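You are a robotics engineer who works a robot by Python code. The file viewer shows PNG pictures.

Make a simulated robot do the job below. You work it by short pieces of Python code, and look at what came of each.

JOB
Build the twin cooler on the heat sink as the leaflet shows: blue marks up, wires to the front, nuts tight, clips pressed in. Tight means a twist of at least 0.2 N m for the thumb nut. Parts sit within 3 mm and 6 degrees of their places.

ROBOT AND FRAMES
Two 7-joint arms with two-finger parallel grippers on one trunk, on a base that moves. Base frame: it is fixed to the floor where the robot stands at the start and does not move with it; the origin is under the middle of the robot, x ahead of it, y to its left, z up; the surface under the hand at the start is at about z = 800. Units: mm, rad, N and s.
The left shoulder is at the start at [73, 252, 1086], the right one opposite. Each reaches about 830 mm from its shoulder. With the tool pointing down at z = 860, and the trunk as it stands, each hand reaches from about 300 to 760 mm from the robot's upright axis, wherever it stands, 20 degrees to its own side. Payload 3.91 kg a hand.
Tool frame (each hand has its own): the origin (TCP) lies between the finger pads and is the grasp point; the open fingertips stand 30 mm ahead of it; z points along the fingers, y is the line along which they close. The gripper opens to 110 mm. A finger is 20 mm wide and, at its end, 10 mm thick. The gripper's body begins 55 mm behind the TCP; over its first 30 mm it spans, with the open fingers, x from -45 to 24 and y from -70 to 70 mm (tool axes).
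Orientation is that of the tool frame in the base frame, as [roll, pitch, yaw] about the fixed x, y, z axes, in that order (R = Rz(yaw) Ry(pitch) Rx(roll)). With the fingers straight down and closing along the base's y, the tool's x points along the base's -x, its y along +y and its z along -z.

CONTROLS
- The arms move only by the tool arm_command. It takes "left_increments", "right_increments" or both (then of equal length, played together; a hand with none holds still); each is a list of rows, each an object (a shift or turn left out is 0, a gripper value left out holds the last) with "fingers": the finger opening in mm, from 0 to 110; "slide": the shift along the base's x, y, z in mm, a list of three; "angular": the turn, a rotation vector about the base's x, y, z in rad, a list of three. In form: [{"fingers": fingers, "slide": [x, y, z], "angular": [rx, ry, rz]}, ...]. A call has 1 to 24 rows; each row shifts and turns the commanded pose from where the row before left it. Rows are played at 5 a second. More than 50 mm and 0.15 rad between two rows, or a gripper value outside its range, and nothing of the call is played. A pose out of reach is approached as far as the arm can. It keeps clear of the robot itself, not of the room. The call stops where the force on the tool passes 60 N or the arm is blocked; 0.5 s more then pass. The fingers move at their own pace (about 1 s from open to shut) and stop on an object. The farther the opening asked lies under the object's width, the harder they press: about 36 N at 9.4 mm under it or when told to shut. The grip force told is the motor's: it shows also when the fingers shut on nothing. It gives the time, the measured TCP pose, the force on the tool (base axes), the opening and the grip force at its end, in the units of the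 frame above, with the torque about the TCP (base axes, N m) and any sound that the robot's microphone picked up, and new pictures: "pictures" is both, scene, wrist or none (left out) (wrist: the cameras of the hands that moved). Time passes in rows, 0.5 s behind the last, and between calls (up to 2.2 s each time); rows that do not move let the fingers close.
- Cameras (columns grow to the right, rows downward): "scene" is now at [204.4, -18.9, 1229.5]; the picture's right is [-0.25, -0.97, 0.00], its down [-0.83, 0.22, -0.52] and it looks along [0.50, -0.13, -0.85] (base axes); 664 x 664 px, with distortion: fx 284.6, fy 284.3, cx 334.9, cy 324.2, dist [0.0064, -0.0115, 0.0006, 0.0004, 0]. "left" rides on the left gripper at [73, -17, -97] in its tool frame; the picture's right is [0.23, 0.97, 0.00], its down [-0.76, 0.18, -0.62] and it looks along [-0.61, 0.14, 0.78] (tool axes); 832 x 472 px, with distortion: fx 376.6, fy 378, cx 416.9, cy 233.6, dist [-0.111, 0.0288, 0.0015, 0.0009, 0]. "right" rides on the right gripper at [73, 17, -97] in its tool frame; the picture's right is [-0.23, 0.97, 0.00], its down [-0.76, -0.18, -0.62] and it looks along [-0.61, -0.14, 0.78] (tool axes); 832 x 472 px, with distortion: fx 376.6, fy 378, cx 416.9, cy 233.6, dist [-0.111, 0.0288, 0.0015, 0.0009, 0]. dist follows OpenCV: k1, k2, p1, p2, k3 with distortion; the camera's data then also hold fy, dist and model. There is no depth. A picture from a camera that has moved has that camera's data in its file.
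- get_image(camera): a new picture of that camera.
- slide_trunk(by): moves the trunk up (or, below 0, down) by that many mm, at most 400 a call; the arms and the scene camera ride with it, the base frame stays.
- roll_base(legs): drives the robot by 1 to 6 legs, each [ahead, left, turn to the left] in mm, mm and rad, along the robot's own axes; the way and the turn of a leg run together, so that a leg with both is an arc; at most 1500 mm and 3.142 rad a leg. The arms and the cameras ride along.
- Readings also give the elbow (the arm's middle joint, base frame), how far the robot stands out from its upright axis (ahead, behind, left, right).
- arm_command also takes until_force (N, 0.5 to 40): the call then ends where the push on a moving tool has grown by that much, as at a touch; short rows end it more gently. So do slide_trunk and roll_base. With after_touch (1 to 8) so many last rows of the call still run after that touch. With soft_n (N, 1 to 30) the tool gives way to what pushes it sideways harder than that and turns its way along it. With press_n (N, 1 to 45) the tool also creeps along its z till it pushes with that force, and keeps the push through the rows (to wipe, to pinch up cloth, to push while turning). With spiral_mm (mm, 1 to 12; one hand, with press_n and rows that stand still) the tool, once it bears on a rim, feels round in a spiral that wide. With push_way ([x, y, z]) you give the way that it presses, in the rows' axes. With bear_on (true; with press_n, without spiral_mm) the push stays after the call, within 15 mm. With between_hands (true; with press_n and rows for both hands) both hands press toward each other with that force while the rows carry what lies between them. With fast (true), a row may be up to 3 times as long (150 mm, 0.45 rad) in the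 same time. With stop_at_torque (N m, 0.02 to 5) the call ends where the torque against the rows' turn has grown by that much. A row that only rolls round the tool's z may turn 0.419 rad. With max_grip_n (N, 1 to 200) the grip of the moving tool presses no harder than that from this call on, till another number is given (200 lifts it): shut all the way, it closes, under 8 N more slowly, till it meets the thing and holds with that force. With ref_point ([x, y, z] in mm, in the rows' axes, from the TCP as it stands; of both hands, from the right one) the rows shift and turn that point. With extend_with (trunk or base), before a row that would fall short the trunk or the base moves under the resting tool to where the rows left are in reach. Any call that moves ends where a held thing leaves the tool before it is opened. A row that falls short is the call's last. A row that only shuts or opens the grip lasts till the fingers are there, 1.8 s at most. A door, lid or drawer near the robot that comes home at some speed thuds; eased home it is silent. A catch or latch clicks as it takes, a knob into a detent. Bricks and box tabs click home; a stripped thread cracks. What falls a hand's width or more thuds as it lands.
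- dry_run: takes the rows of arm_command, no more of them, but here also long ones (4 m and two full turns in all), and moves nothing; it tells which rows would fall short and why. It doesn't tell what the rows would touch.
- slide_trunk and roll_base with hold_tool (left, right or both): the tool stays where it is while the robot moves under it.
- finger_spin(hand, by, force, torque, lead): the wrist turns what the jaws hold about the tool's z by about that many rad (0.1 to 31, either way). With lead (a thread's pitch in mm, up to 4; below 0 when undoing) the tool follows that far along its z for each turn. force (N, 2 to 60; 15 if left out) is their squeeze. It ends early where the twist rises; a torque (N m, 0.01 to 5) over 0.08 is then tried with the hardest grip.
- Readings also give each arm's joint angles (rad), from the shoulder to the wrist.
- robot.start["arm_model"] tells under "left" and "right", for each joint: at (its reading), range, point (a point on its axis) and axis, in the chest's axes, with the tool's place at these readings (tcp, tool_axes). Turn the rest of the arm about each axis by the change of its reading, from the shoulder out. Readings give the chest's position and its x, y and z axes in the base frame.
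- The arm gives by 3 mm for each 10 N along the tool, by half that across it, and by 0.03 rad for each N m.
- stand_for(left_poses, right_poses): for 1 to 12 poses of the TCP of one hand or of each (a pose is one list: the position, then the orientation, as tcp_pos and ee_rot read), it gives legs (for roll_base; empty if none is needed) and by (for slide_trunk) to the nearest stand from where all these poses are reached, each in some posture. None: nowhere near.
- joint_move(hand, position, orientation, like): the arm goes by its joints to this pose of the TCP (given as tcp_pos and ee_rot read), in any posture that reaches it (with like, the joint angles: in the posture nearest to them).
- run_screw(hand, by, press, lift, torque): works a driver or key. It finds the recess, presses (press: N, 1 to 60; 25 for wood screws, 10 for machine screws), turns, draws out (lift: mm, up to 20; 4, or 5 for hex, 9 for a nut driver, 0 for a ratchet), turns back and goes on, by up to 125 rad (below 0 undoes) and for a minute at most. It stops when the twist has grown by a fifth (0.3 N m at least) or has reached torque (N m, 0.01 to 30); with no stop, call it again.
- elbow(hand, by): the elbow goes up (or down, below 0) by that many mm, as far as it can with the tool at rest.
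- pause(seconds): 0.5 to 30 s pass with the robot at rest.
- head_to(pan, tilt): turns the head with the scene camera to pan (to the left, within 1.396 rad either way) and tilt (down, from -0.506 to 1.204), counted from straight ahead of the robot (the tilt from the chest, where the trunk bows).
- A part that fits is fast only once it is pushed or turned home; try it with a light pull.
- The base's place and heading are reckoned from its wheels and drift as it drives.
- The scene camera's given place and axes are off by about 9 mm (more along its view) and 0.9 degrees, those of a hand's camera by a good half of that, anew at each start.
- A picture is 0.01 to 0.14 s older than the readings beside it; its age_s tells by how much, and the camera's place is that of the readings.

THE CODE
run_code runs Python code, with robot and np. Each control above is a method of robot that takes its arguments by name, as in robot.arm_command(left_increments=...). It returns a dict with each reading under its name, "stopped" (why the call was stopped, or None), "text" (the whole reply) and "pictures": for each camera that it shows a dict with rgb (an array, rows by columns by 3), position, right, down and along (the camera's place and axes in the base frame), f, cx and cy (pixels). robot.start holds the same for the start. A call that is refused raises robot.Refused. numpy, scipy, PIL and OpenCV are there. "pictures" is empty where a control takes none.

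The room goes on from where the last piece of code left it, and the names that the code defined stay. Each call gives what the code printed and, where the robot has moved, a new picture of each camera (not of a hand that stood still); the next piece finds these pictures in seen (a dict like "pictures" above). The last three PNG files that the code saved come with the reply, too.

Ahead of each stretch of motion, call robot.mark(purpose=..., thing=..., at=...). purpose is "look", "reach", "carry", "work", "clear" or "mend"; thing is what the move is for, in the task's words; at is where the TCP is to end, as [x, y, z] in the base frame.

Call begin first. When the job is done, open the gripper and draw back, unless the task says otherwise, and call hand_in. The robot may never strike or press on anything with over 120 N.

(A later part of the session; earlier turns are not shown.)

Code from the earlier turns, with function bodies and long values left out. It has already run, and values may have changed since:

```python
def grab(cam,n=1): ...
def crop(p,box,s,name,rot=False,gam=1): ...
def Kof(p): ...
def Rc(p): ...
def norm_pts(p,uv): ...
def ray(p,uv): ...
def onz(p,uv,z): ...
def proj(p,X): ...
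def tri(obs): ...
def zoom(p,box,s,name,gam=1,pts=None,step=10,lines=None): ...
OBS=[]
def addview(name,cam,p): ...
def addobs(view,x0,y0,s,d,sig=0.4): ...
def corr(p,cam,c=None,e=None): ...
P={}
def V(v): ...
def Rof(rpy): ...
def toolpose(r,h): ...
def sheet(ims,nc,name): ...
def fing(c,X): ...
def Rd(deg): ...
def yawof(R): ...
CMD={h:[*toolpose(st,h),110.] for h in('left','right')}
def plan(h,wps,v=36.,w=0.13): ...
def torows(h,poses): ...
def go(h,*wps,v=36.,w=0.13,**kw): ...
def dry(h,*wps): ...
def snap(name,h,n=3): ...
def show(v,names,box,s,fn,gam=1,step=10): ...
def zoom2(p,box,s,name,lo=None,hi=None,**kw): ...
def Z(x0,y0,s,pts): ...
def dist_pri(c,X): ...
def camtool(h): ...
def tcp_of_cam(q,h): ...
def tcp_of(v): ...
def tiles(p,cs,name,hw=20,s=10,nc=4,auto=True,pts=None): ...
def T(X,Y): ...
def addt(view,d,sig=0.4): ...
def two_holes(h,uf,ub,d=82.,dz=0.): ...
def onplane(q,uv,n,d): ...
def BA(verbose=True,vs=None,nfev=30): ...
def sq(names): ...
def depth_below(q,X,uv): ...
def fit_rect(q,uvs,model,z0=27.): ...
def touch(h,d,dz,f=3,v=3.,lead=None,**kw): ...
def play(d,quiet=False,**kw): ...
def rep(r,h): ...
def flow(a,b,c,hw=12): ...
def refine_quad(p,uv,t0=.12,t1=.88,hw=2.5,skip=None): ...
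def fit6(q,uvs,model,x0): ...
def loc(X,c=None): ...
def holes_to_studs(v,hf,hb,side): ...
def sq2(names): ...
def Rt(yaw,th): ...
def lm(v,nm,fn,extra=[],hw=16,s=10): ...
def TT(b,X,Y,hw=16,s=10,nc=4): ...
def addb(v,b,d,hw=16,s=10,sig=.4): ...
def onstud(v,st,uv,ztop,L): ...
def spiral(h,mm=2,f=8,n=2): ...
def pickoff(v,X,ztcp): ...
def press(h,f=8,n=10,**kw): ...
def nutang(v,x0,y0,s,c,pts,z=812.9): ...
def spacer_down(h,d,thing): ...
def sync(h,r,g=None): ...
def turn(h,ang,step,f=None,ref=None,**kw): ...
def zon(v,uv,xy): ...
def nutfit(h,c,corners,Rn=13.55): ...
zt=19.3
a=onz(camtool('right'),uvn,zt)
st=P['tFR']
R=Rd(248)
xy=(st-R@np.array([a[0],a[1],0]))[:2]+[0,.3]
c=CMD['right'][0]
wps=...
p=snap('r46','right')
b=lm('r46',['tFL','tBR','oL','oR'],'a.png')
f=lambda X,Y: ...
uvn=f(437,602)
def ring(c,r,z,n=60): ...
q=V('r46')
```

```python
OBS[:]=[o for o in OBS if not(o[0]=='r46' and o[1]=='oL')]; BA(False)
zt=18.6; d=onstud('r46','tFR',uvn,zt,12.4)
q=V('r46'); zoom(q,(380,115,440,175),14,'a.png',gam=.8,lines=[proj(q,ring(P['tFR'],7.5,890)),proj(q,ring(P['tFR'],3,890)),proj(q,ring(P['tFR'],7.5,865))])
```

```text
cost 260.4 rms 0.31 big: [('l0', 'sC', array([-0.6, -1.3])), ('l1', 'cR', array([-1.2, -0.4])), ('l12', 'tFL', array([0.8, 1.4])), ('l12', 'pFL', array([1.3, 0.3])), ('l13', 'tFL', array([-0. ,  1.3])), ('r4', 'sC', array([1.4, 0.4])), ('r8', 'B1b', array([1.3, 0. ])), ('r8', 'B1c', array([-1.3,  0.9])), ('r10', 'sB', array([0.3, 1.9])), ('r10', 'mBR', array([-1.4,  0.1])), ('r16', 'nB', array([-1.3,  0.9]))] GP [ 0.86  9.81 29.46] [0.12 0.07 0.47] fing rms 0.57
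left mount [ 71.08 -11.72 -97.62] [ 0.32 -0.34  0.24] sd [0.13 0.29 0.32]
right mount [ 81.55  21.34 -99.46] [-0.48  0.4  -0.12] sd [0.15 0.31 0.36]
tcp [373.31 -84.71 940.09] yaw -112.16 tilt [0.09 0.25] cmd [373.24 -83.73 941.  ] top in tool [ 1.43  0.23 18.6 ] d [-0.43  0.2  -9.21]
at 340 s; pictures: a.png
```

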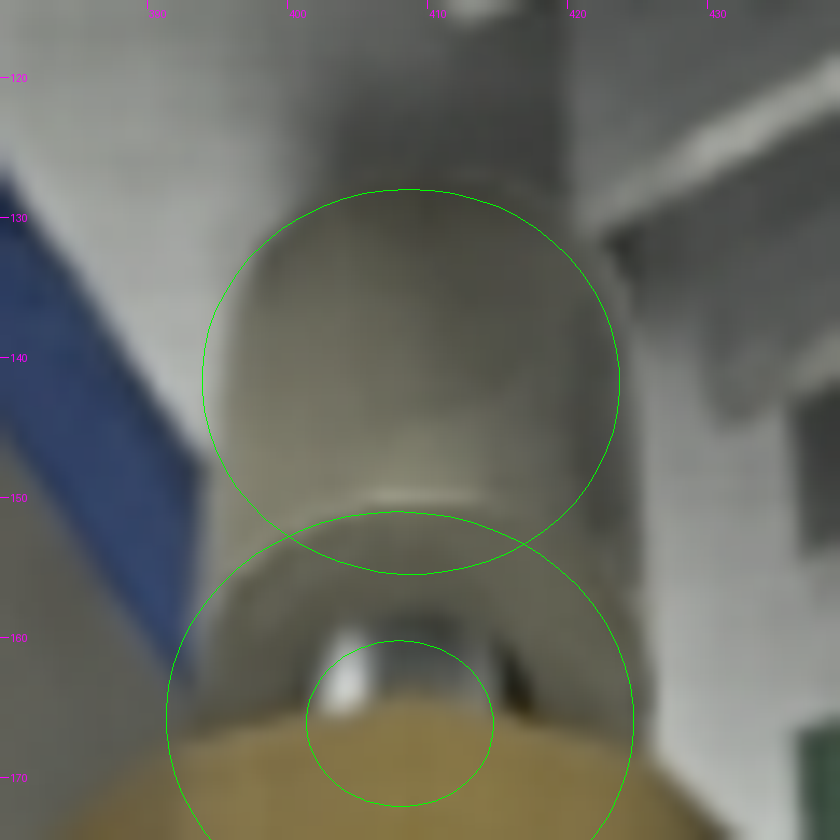

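```python
import time; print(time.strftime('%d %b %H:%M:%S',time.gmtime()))
r=touch('right',[-.2,.3],18,f=3,v=5,lead=4)
z0=toolpose(r,'right')[0][2]
if r['stopped']:
    robot.mark(purpose='work',thing='second thumb nut',at=[373.8,-83.1,921])
    a=onz(camtool('right'),uvn,zt); ref=[a[0],a[1],zt+12.4]
    r=turn('right',3.5,.148,f=5,ref=ref,stop_at_torque=.15)
    p=snap('r47','right'); print(tcp_of('r47')[0])
    zoom(p,(340,110,480,250),6,'b.png',gam=.8)
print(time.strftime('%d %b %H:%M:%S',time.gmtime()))
```

```text
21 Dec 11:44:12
[342.0] right pos [373.3 -84.3 927.6] cmd-err [ 0.26 -0.87  4.6 ] yaw -112.16 tilt [-0.07 -0.09] F [0.7, 0.1, 0.2] T [0.01, -0.01, -0.05] w 24.8 gf 35.9
    ["right joints allow a turn about the tool's z of: [5.585, -0.349]", "stopped in row 5 (right hand): the force on the tool changed by as much as was asked; the commanded pose now lies on the row's line, as far along as the tool got"]
[347.2] right pos [373.6 -81.7 926.5] cmd-err [ 0.56  1.73 -1.1 ] yaw 47.47 tilt [-0.11  0.02] F [-2.2, -5.3, 4.4] T [-0.21, 0.16, 0.01] w 24.1 gf 36.4
    ["right joints allow a turn about the tool's z of: [2.094, -3.84]"]
r47 mount [ 72.48  15.46 -96.8 ] [-0.04  0.13 -0.12]
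[375.14 -81.98 925.82]
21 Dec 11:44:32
at 347 s; pictures: scene, right, b.png
```

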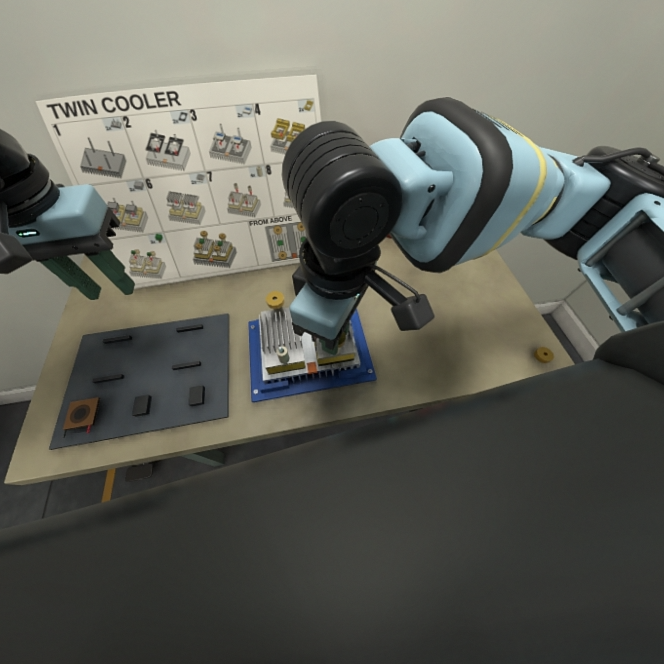

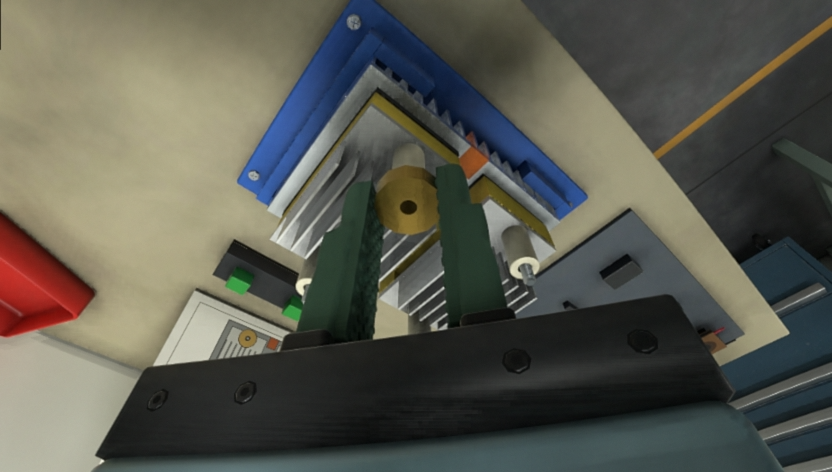

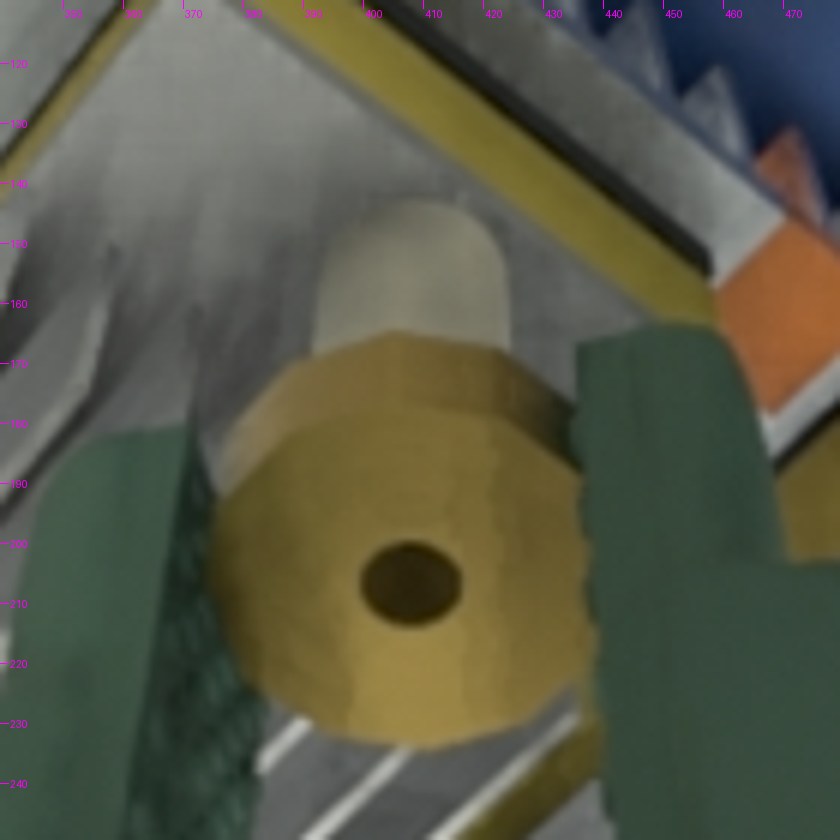

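```python
def spin(h,by=31,**kw):
    r=robot.finger_spin(hand=h,by=by,force=15,torque=0.3,lead=1.0,**kw); rep(r,h); sync(h,r,float(r[h+'_gripper_width'])); return r
r=spin('right')
p=snap('r48','right'); print(tcp_of('r48')[0])
zoom(p,(340,110,480,250),6,'b.png',gam=.8,pts=proj(camtool('right'),np.array([[0,0,20.]])))
```

```text
[414.7] right pos [374.4 -81.8 923. ] cmd-err [ 0.8 -0.1 -3.5] yaw -52.92 tilt [ 0.1  -0.07] F [0.1, 0.9, 0.5] T [0.0, 0.03, 0.01] w 38.4 gf 0.0
    ['fingers rolled: 20.595', 'strokes: 8']
r48 mount [ 71.03  16.78 -96.13] [-0.04  0.11  0.15]
[375.49 -83.8  921.69]
at 415 s; pictures: scene, right, b.png
```

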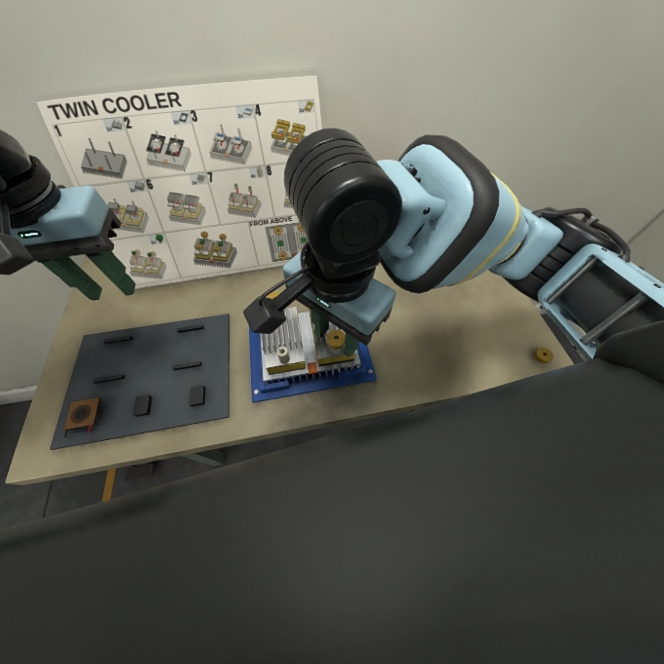

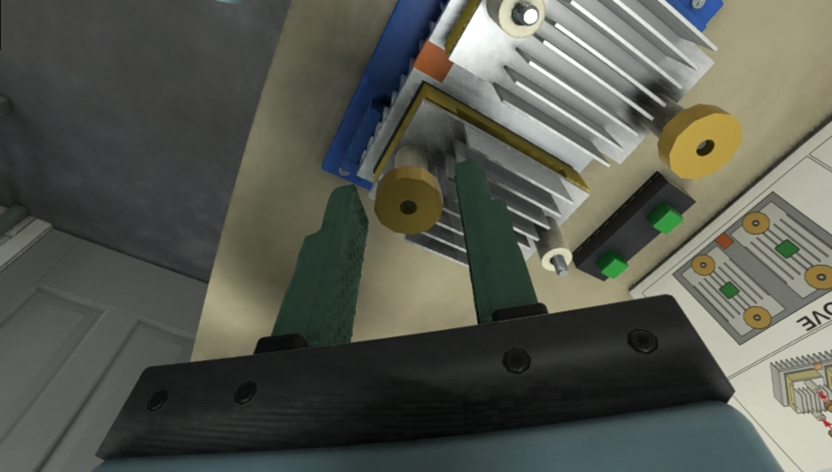

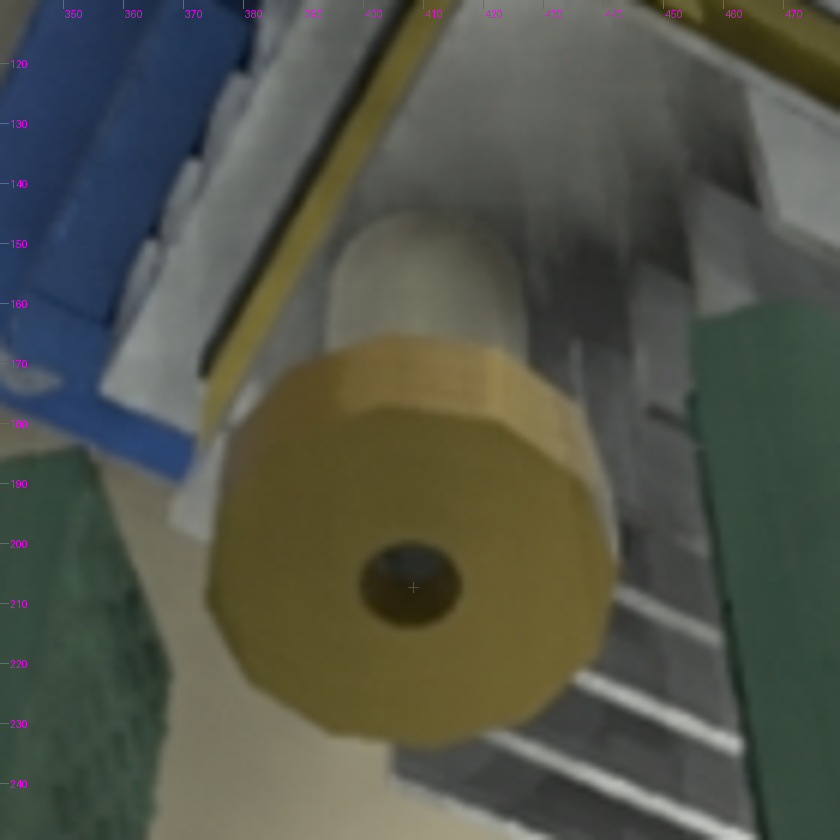

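```python
print(r['right_elbow'],r['right_joint angles'])
r=spin('right',18)
print(r['right_elbow'],r['right_joint angles'])
p=snap('r49','right'); print(tcp_of('r49')[0])
zoom(p,(340,110,480,250),6,'b.png',gam=.6,pts=proj(camtool('right'),np.array([[0,0,20.]])))
```

```text
[369.7, -365.4, 986.9] [1.714, 0.421, -1.107, 2.19, 1.438, -2.012, 2.583]
[450.0] right pos [374.2 -81.4 922.8] cmd-err [-0.2  0.4 -0.2] yaw 35.73 tilt [ 0.39 -0.05] F [0.0, 0.0, -0.9] T [-0.01, 0.03, 0.04] w 38.1 gf 0.0
    ['fingers rolled: 4.66', 'strokes: 4', 'stopped: the twist at the wrist rose to the torque asked for']
[370.5, -368.3, 992.1] [1.728, 0.428, -1.122, 2.194, 1.442, -1.995, 1.038]
r49 mount [ 73.99  15.56 -97.04] [-0.09  0.23  0.04]
[374.26 -83.01 922.23]
at 450 s; pictures: scene, right, b.png
```

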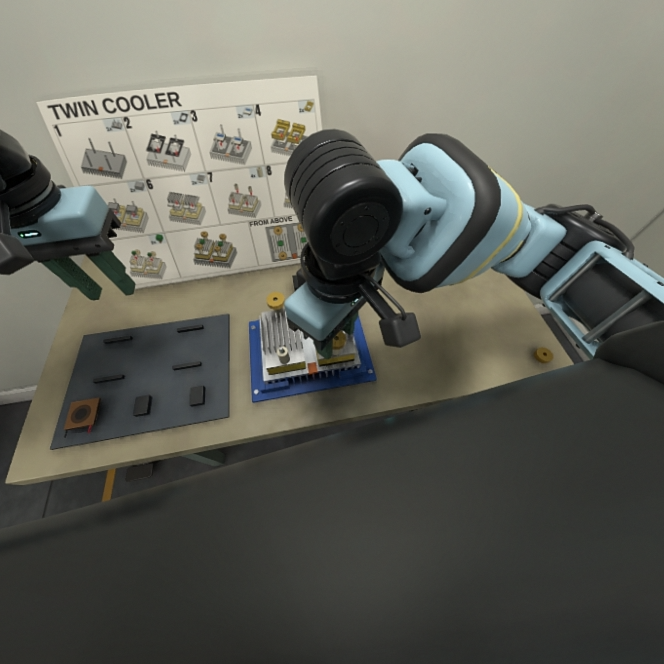

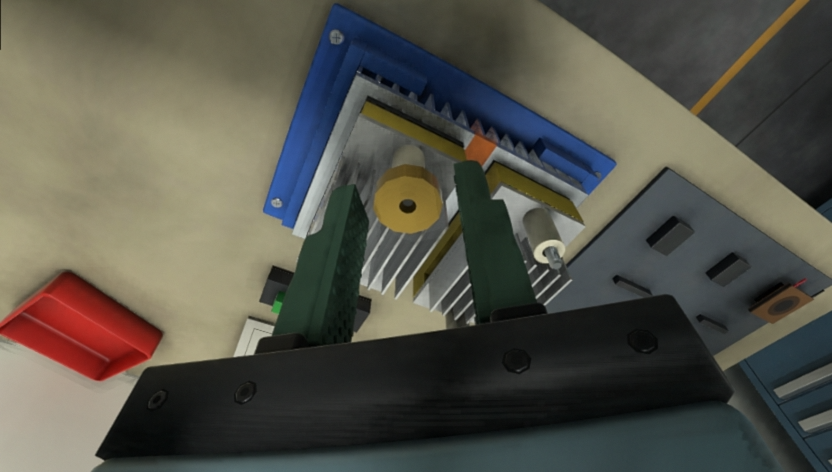

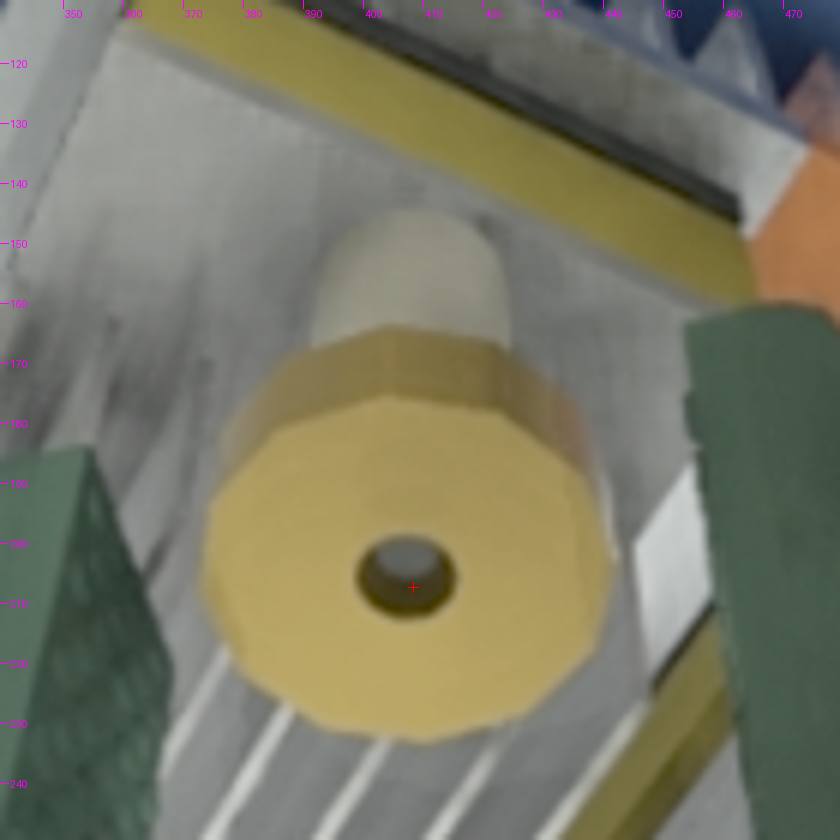

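```python
c=CMD['right'][0].copy(); nD=P['nD']; xy=nD[:2]+[-.5,0]
wps=[([c[0],c[1],950],),([388,-190,950],Rd(50),42),([360,-370,905],Rd(80)),([xy[0]+4,xy[1]+2,882],Rd(90.5)),([*xy,864],)]
dry('right',*wps,([*xy,832],))
robot.mark(purpose='clear',thing='second thumb nut',at=[374,-83,950])
ps=plan('right',wps,34,.14)
robot.mark(purpose='reach',thing='third thumb nut',at=[float(nD[0]),float(nD[1]),832.5])
r=play({'right':ps})
p=snap('r50','right'); print(r['right_elbow'])
zoom(p,(365,120,455,205),10,'b.png',gam=.8,pts=proj(V('r50'),np.array([P['nD']])))
print(tcp_of('r50')[0])
```

```text
every row is in reach
[453.2] right pos [ 297.4 -429.9  864.6] cmd-err [-1.35 -1.5   0.6 ] yaw 90.73 tilt [-0.09  0.17] F [0.0, -0.4, -1.2] T [0.01, -0.03, 0.02] w 41.9 gf 0.0
    ["right joints allow a turn about the tool's z of: [3.84, -1.92]"]
r50 mount [ 72.29  17.58 -96.09] [0.03 0.23 0.08]
[35.7, -582.1, 1111.3]
[ 296.96 -429.11  863.11]
at 453 s; pictures: scene, right, b.png
```

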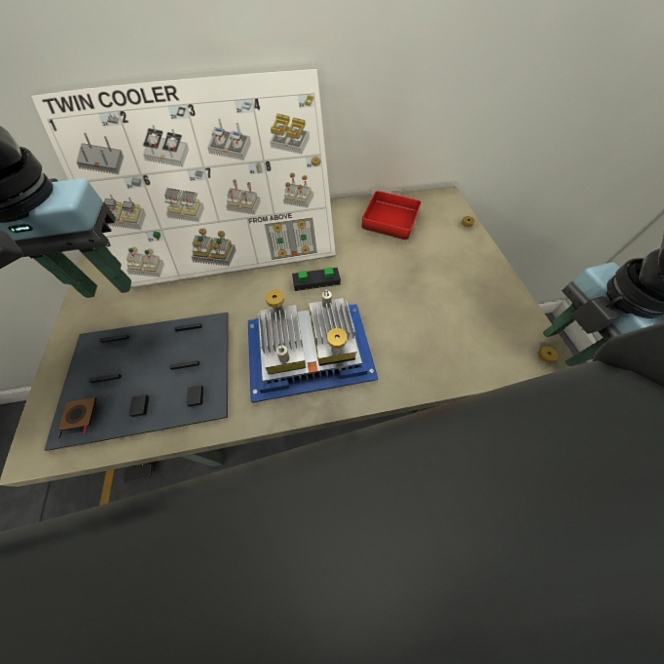

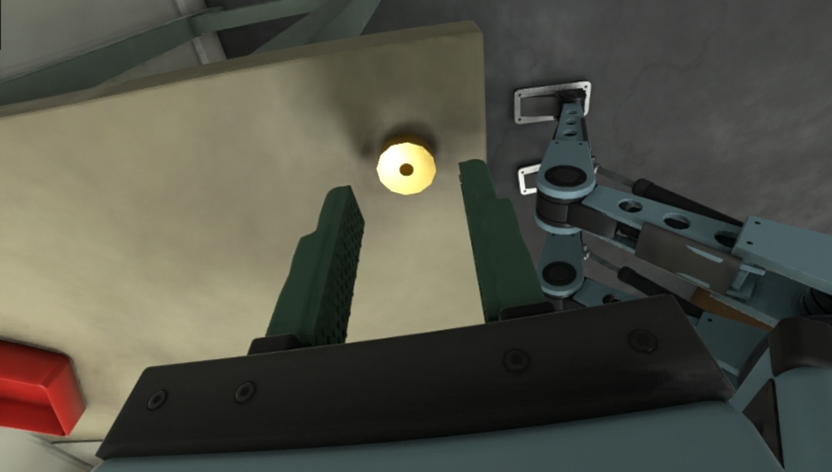

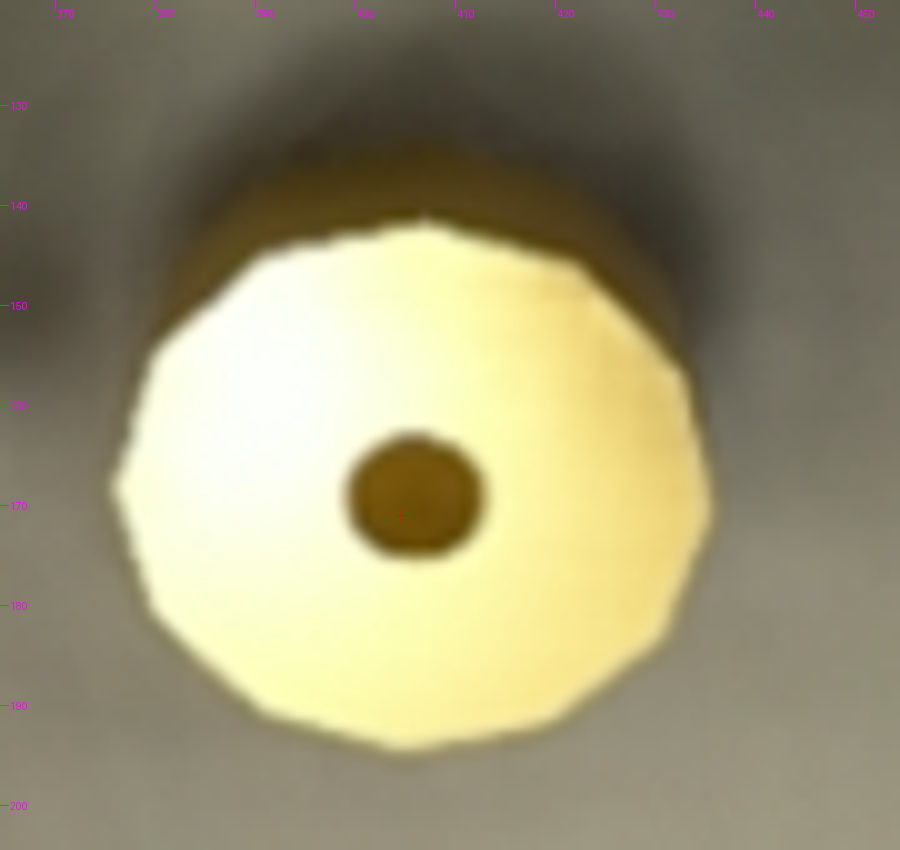

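```python
f=lambda X,Y:(365+X/10-.5,120+Y/10-.5)
x=nutfit('right',f(415,497),[f(*u) for u in [(425,219),(578,262),(686,373),(715,510),(667,638),(557,720),(405,754),(262,713),(153,612),(110,487),(154,352),(262,258)]])
addobs('r50',365,120,10,{'nD':(415,497)}); BA(['nD'])
t,R=tcp_of('r50'); a=R.T@(P['nD']-t); print(a)
zz=.6*a[2]+.4*x[2]; a=onz(camtool('right'),f(415,497),zz); print(a)
tgt=CMD['right'][0]+np.r_[(R@a)[:2],19.6-zz]; print(tgt)
r=go('right',(tgt,None,38),v=16)
p=snap('r51','right'); print(tcp_of('r51')[0])
zoom(p,(360,150,460,250),9,'b.png',gam=.7,pts=proj(camtool('right'),np.array([[0,0,20.]])))
```

```text
nut in tool [ 0.55 -1.4  49.28] corner angle 15.4 rms 0.25
cost 260.9 rms 0.31 big: [('l0', 'sC', array([-0.6, -1.3])), ('l1', 'cR', array([-1.2, -0.4])), ('l12', 'tFL', array([0.8, 1.4])), ('l12', 'pFL', array([1.3, 0.3])), ('l13', 'tFL', array([0. , 1.3])), ('r4', 'sC', array([1.4, 0.4])), ('r8', 'B1b', array([1.3, 0. ])), ('r8', 'B1c', array([-1.3,  0.9])), ('r10', 'sB', array([0.3, 1.9])), ('r10', 'mBR', array([-1.4,  0.1])), ('r16', 'nB', array([-1.3,  0.9]))] GP [ 0.86  9.81 29.44] [0.12 0.07 0.47] fing rms 0.57
left mount [ 71.07 -11.72 -97.63] [ 0.33 -0.34  0.24] sd [0.13 0.29 0.32]
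right mount [ 81.54  21.34 -99.48] [-0.48  0.4  -0.12] sd [0.15 0.31 0.36]
nD [ 299.16 -428.5   812.85] [0.34 0.37 0.45]
[-0.19 -1.62 50.6 ]
[ 0.12 -1.51 50.07]
[ 300.22 -428.54  833.53]
[454.3] right pos [ 298.5 -429.4  834.4] cmd-err [-1.72 -0.86  0.87] yaw 90.50 tilt [-0.09  0.11] F [0.1, -0.3, 0.2] T [0.0, -0.03, -0.01] w 38.3 gf 0.1
    ["right joints allow a turn about the tool's z of: [3.84, -1.92]"]
r51 mount [ 72.07  16.49 -96.72] [ 0.06  0.17 -0.15]
[ 298.91 -428.2   833.63]
at 454 s; pictures: scene, right, b.png
```

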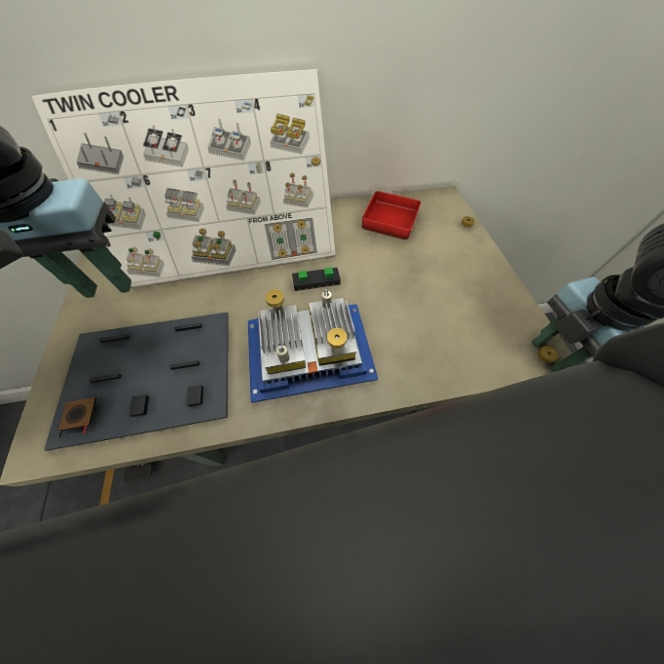

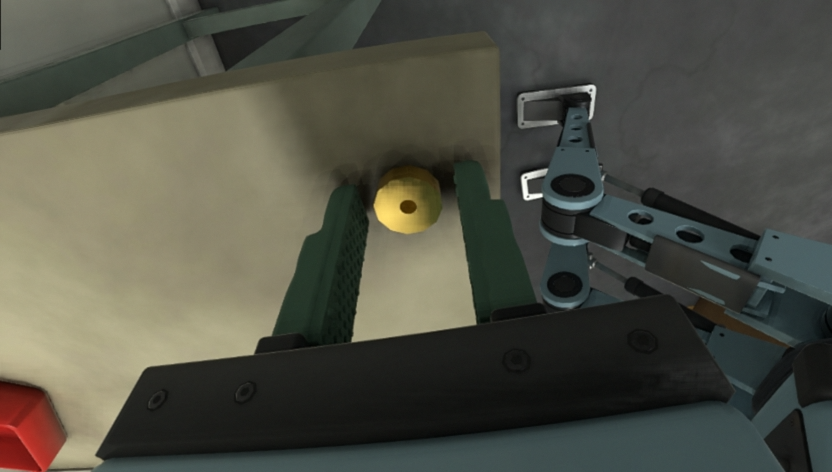

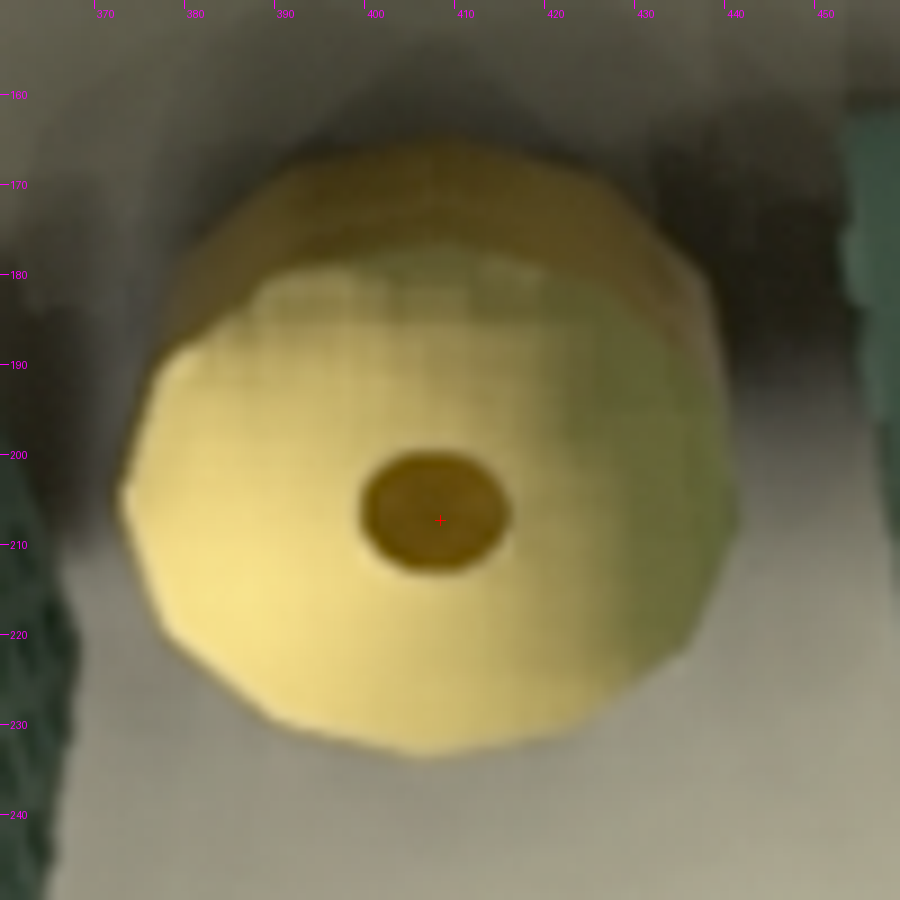

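```python
f=lambda X,Y:(360+X/9-.5,150+Y/9-.5)
x=nutfit('right',f(435,512),[f(*u) for u in [(117,495),(160,362),(163,632),(273,722),(425,760),(582,730),(692,650),(743,520)]])
r=go('right',(None,None,14))
p=snap('r52','right')
if 23<r['right_gripper_width']<27:
    zt=20.4; a=onz(camtool('right'),f(435,512),zt); print(a)
    st=P['tBR']; R=Rd(240); xy=(st-R@np.array([a[0],a[1],0]))[:2]+[0,.6]
    robot.mark(purpose='carry',thing='third thumb nut',at=[float(st[0]),float(st[1]),928])
    c=CMD['right'][0]
    wps=[([c[0]+6,c[1]+3,858],Rd(94)),([375,-345,900],Rd(135)),([440,-190,955],Rd(192)),([xy[0]-1,xy[1]-8,967],Rd(234)),([*xy,960],R),([*xy,942],)]
    dry('right',*wps)
    r=go('right',*wps,v=32,w=.145)
    p=snap('r53','right')
    show('r53',['tFL','tFR','tBR','tBL','scBL','scBR','scFL','scFR','cL','cR','pBR','pBL','pFR','pFL','nB','mBR','oR'],(0,0,832,472),1.5,'a.png',step=50)
    zoom(p,(360,140,460,250),9,'b.png',gam=.8,pts=proj(camtool('right'),np.array([[0,0,20.]])))
```

```text
nut in tool [ 0.84 -0.05 19.55] corner angle 15.7 rms 0.36
[454.8] right pos [ 298.5 -429.7  834.3] cmd-err [-1.72 -1.16  0.77] yaw 90.50 tilt [-0.09  0.11] F [-1.0, 0.3, -0.6] T [-0.02, 0.0, 0.0] w 25.2 gf 36.0
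    ["right joints allow a turn about the tool's z of: [3.84, -1.92]"]
r52 mount [ 72.17  16.39 -96.72] [ 0.06  0.16 -0.18]
[ 0.21 -0.19 20.4 ]
every row is in reach
[459.2] right pos [455.2 -90.8 942.8] cmd-err [-0.22 -1.14  0.8 ] yaw -119.67 tilt [-0.11 -0.  ] F [-1.3, 0.0, 0.0] T [-0.02, -0.02, 0.03] w 24.3 gf 36.2
    ["right joints allow a turn about the tool's z of: [5.76, -0.175]"]
r53 mount [ 73.38  17.72 -96.4 ] [-0.09  0.1   0.02]
at 459 s; pictures: scene, right, a.png, b.png
```

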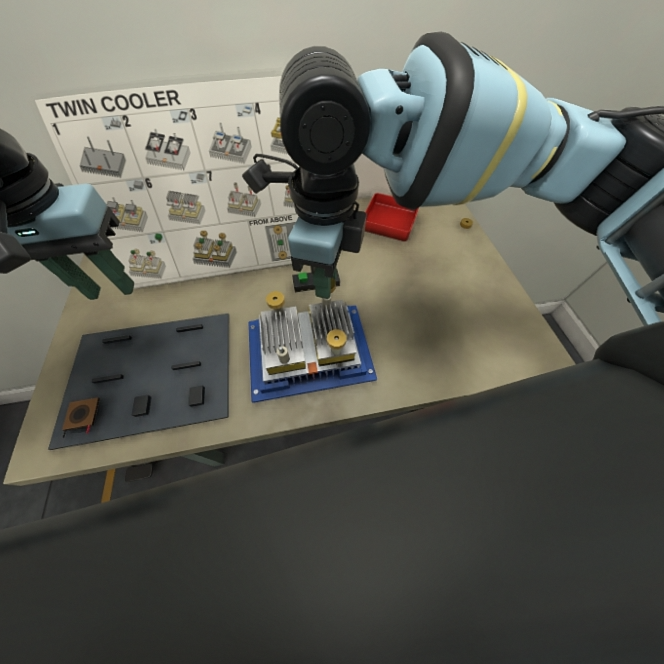

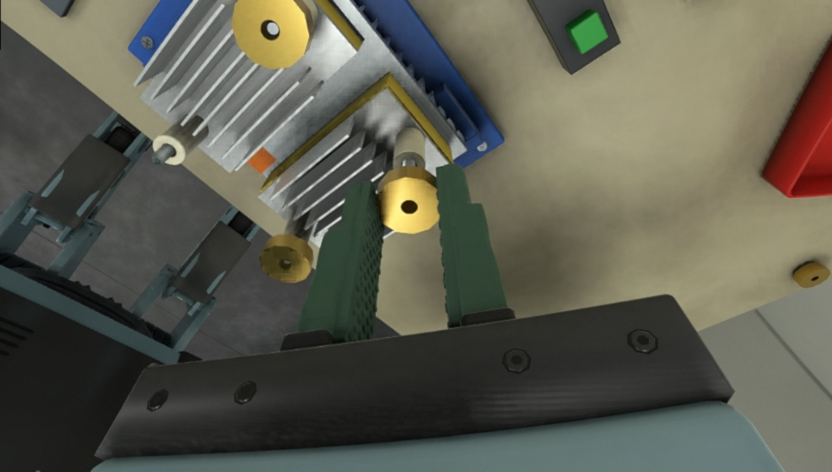

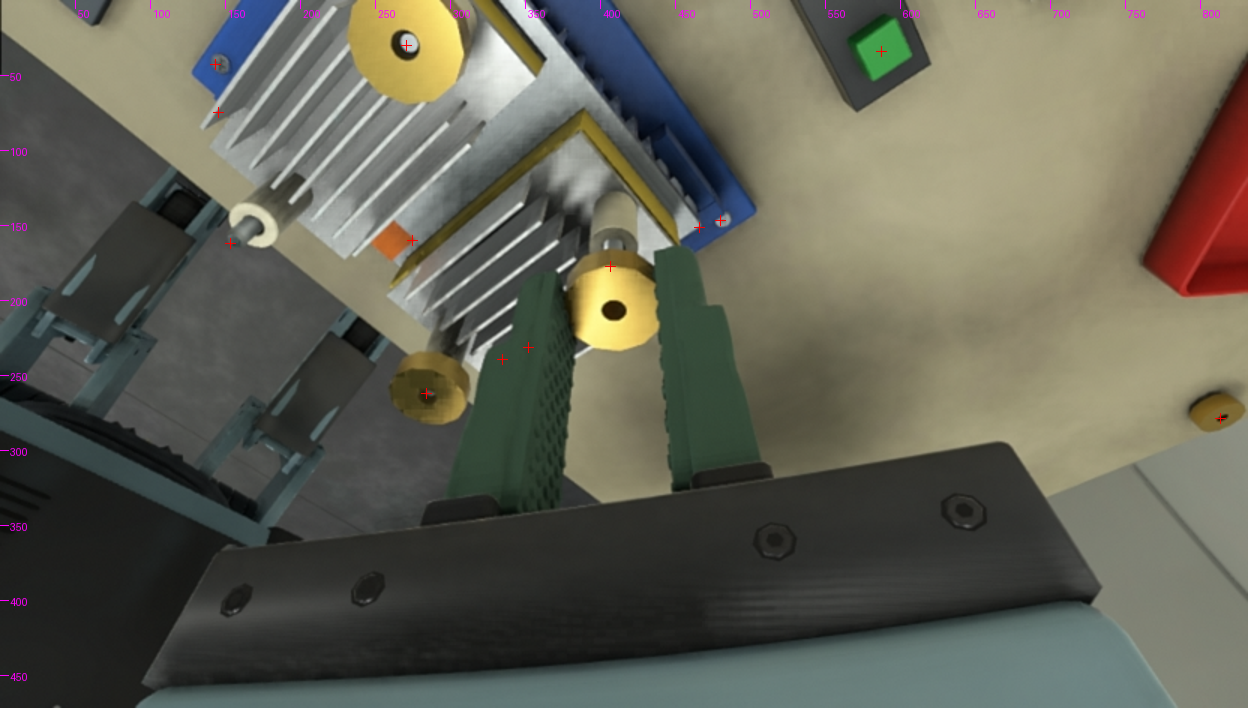

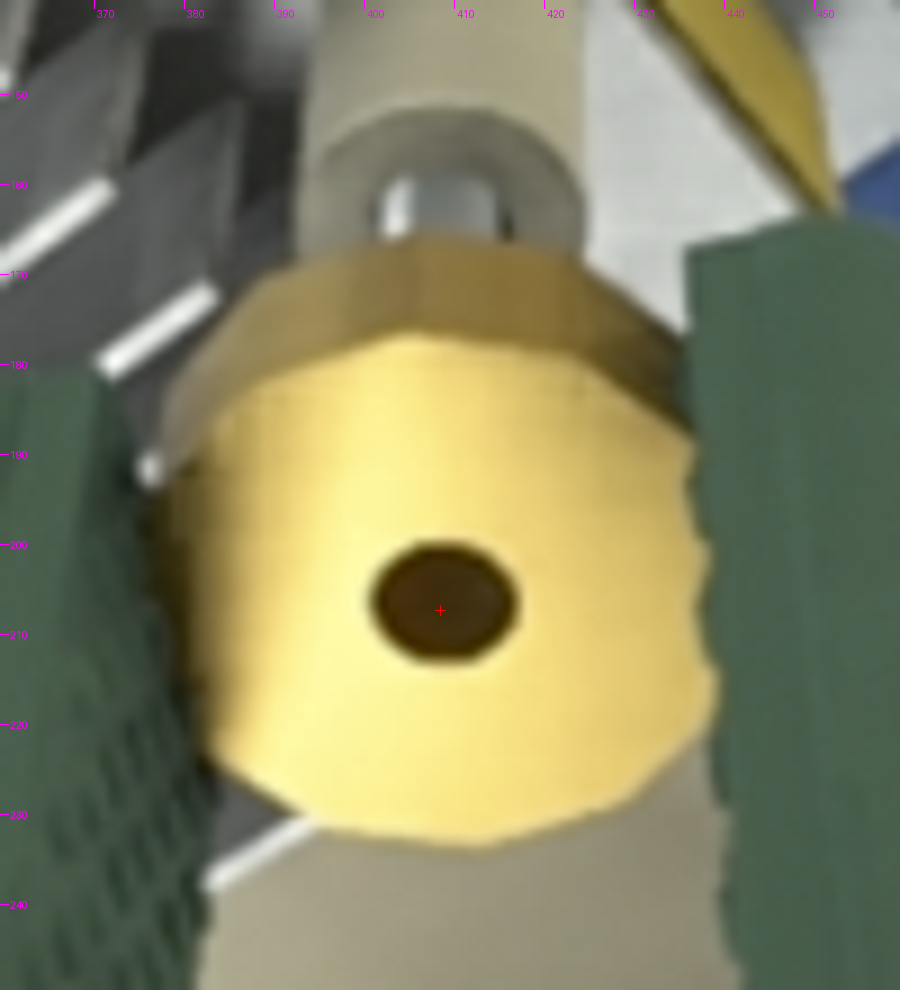

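```python
b=lm('r53',['tFL','tBL','scFL','scBR','pBR','cR','nB','oR'],'a.png',hw=20,s=8)
```

```text
at 459 s; pictures: a.png
```

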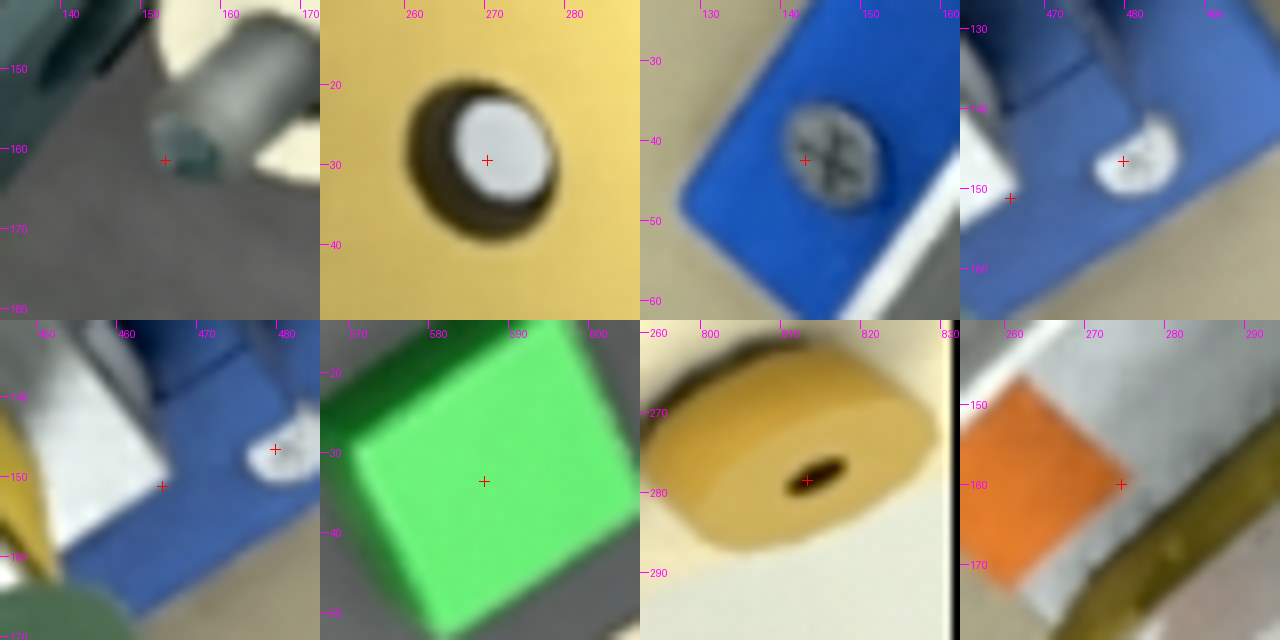

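```python
addb('r53',b,{'tBL':(503,150),'scFL':(832,159),'pBR':(172,473),'nB':(816,477),'oR':(1133,478)},20,8)
addb('r53',b,{'tFL':(186,152),'scBR':(1137,156),'cR':(499,470)},20,8,sig=.8)
BA(False)
f=lambda X,Y:(360+X/9-.5,140+Y/9-.5)
uvn=f(445,602); zt=20.2
d=onstud('r53','tBR',uvn,zt,12.4)
q=V('r53'); zoom(q,(380,115,440,175),14,'a.png',gam=.8,lines=[proj(q,ring(P['tBR'],7.5,890)),proj(q,ring(P['tBR'],3,890)),proj(q,ring(P['tBR'],7.5,865))])
```

```text
cost 268.0 rms 0.31 big: [('l0', 'sC', array([-0.6, -1.3])), ('l12', 'tFL', array([0.8, 1.4])), ('l12', 'pFL', array([1.3, 0.3])), ('l13', 'tFL', array([0. , 1.3])), ('r4', 'sC', array([1.4, 0.4])), ('r8', 'B1b', array([1.4, 0. ])), ('r8', 'B1c', array([-1.3,  0.9])), ('r10', 'sB', array([0.3, 1.9])), ('r10', 'mBR', array([-1.4,  0.1])), ('r16', 'nB', array([-1.3,  0.8]))] GP [ 0.85  9.8  29.42] [0.12 0.07 0.47] fing rms 0.57
left mount [ 71.04 -11.71 -97.59] [ 0.33 -0.34  0.24] sd [0.13 0.28 0.32]
right mount [ 81.51  21.39 -99.49] [-0.47  0.38 -0.12] sd [0.14 0.3  0.36]
tcp [455.43 -90.97 942.69] yaw -119.76 tilt [-0.04  0.12] cmd [455.42 -89.66 942.  ] top in tool [ 0.24  0.27 20.2 ] d [ -0.35   0.87 -10.28]
at 459 s; pictures: a.png
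```

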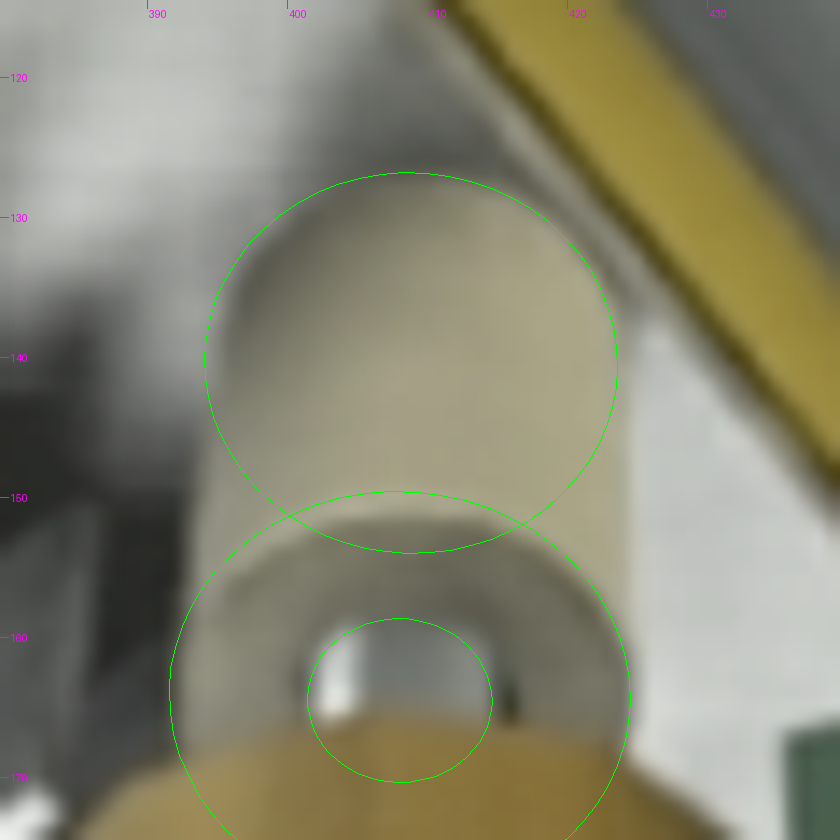

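```python
r=touch('right',[-.25,.65],20,f=3,v=5,lead=4)
if r['stopped']:
    robot.mark(purpose='work',thing='third thumb nut',at=[455.5,-90,923])
    r=turn('right',5.5,.24,f=5,stop_at_torque=.15)
    p=snap('r54','right'); print(tcp_of('r54')[0])
    zoom(p,(340,110,480,250),6,'b.png',gam=.8)
```

```text
[460.5] right pos [455.8 -88.3 935.5] cmd-err [ 0.63  0.71 13.5 ] yaw -119.78 tilt [-0.05  0.1 ] F [0.4, 0.0, -0.4] T [0.01, -0.05, 0.03] w 24.3 gf 36.3
    ["right joints allow a turn about the tool's z of: [5.76, -0.175]", "stopped in row 4 (right hand): the force on the tool changed by as much as was asked; the commanded pose now lies on the row's line, as far along as the tool got"]
[465.6] right pos [456.3 -89.6 929.6] cmd-err [ 1.13 -0.59 -5.9 ] yaw -75.15 tilt [0.1 0.2] F [1.8, 2.9, 3.7] T [-0.03, 0.04, 0.01] w 24.3 gf 35.6
    ["right joints allow a turn about the tool's z of: [0.175, -5.585]"]
r54 mount [ 73.31  16.3  -95.64] [0.11 0.2  0.01]
[455.4  -89.67 927.71]
at 466 s; pictures: scene, right, b.png
```

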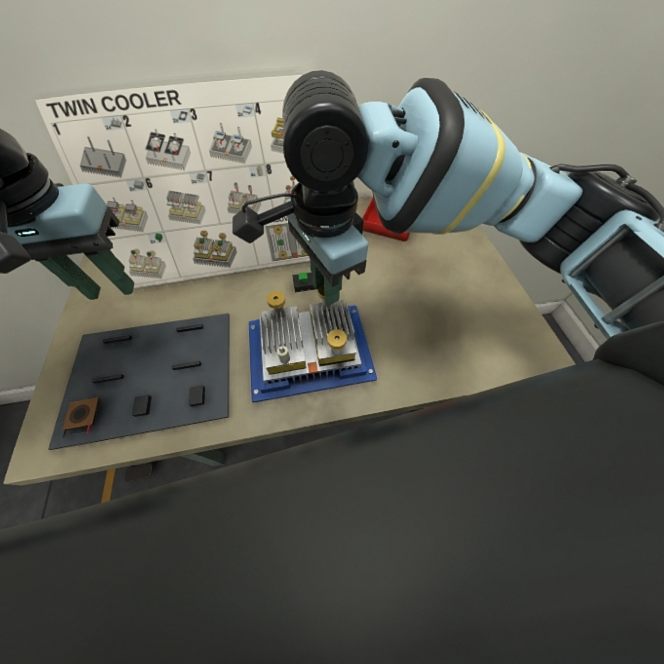

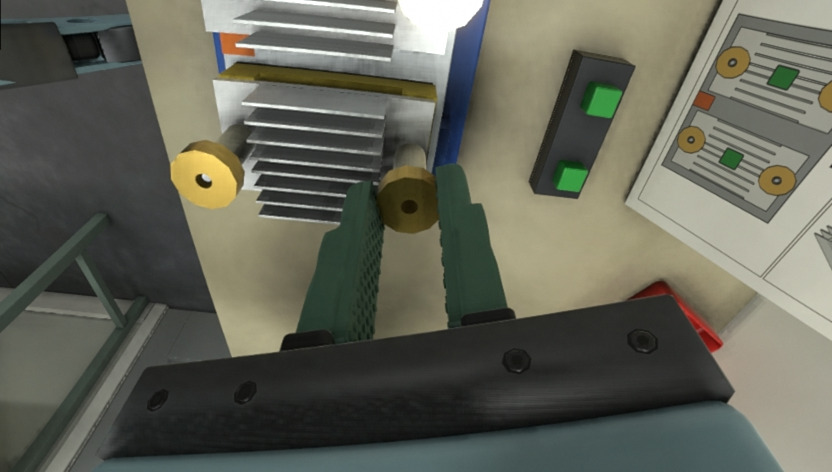

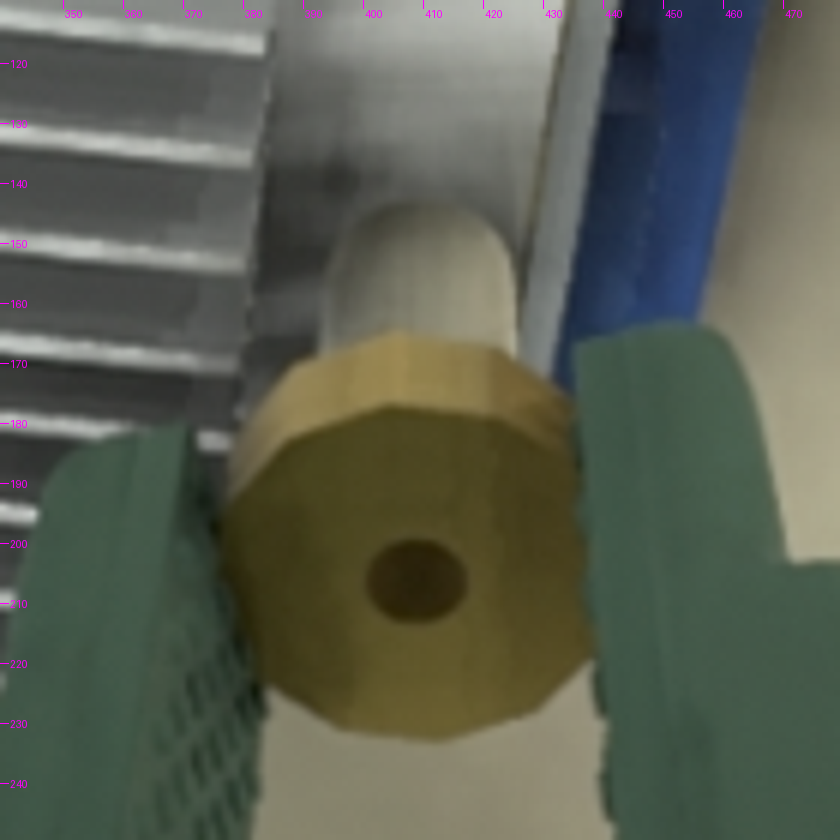

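```python
r=spin('right')
p=snap('r55','right'); print(tcp_of('r55')[0])
zoom(p,(340,110,480,250),6,'a.png',gam=.7,pts=proj(camtool('right'),np.array([[0,0,20.]])))
if not r['stopped'] and 'stopped' not in r['text']:
    r=spin('right',18)
    p=snap('r56','right'); print(tcp_of('r56')[0])
    zoom(p,(340,110,480,250),6,'b.png',gam=.7,pts=proj(camtool('right'),np.array([[0,0,20.]])))
print(r['right_elbow'])
```

```text
[530.7] right pos [454.9 -88.7 924.3] cmd-err [-1.4  0.9 -5.3] yaw -66.10 tilt [0.14 0.19] F [-0.5, -0.1, 0.0] T [-0.01, -0.02, 0.02] w 38.6 gf 0.1
    ['fingers rolled: 18.675', 'strokes: 7']
r55 mount [ 71.57  17.   -97.7 ] [0.06 0.11 0.01]
[455.51 -90.33 924.57]
[593.0] right pos [456.2 -90.4 922.9] cmd-err [ 1.3 -1.7 -1.4] yaw -66.04 tilt [-0.13  0.07] F [-1.2, -0.6, 0.1] T [0.02, -0.03, -0.02] w 38.4 gf 0.0
    ['fingers rolled: 15.708', 'strokes: 6']
r56 mount [ 73.03  16.68 -95.98] [-0.06  0.05 -0.01]
[456.16 -90.83 921.49]
[373.5, -357.0, 987.3]
at 593 s; pictures: scene, right, a.png, b.png
```

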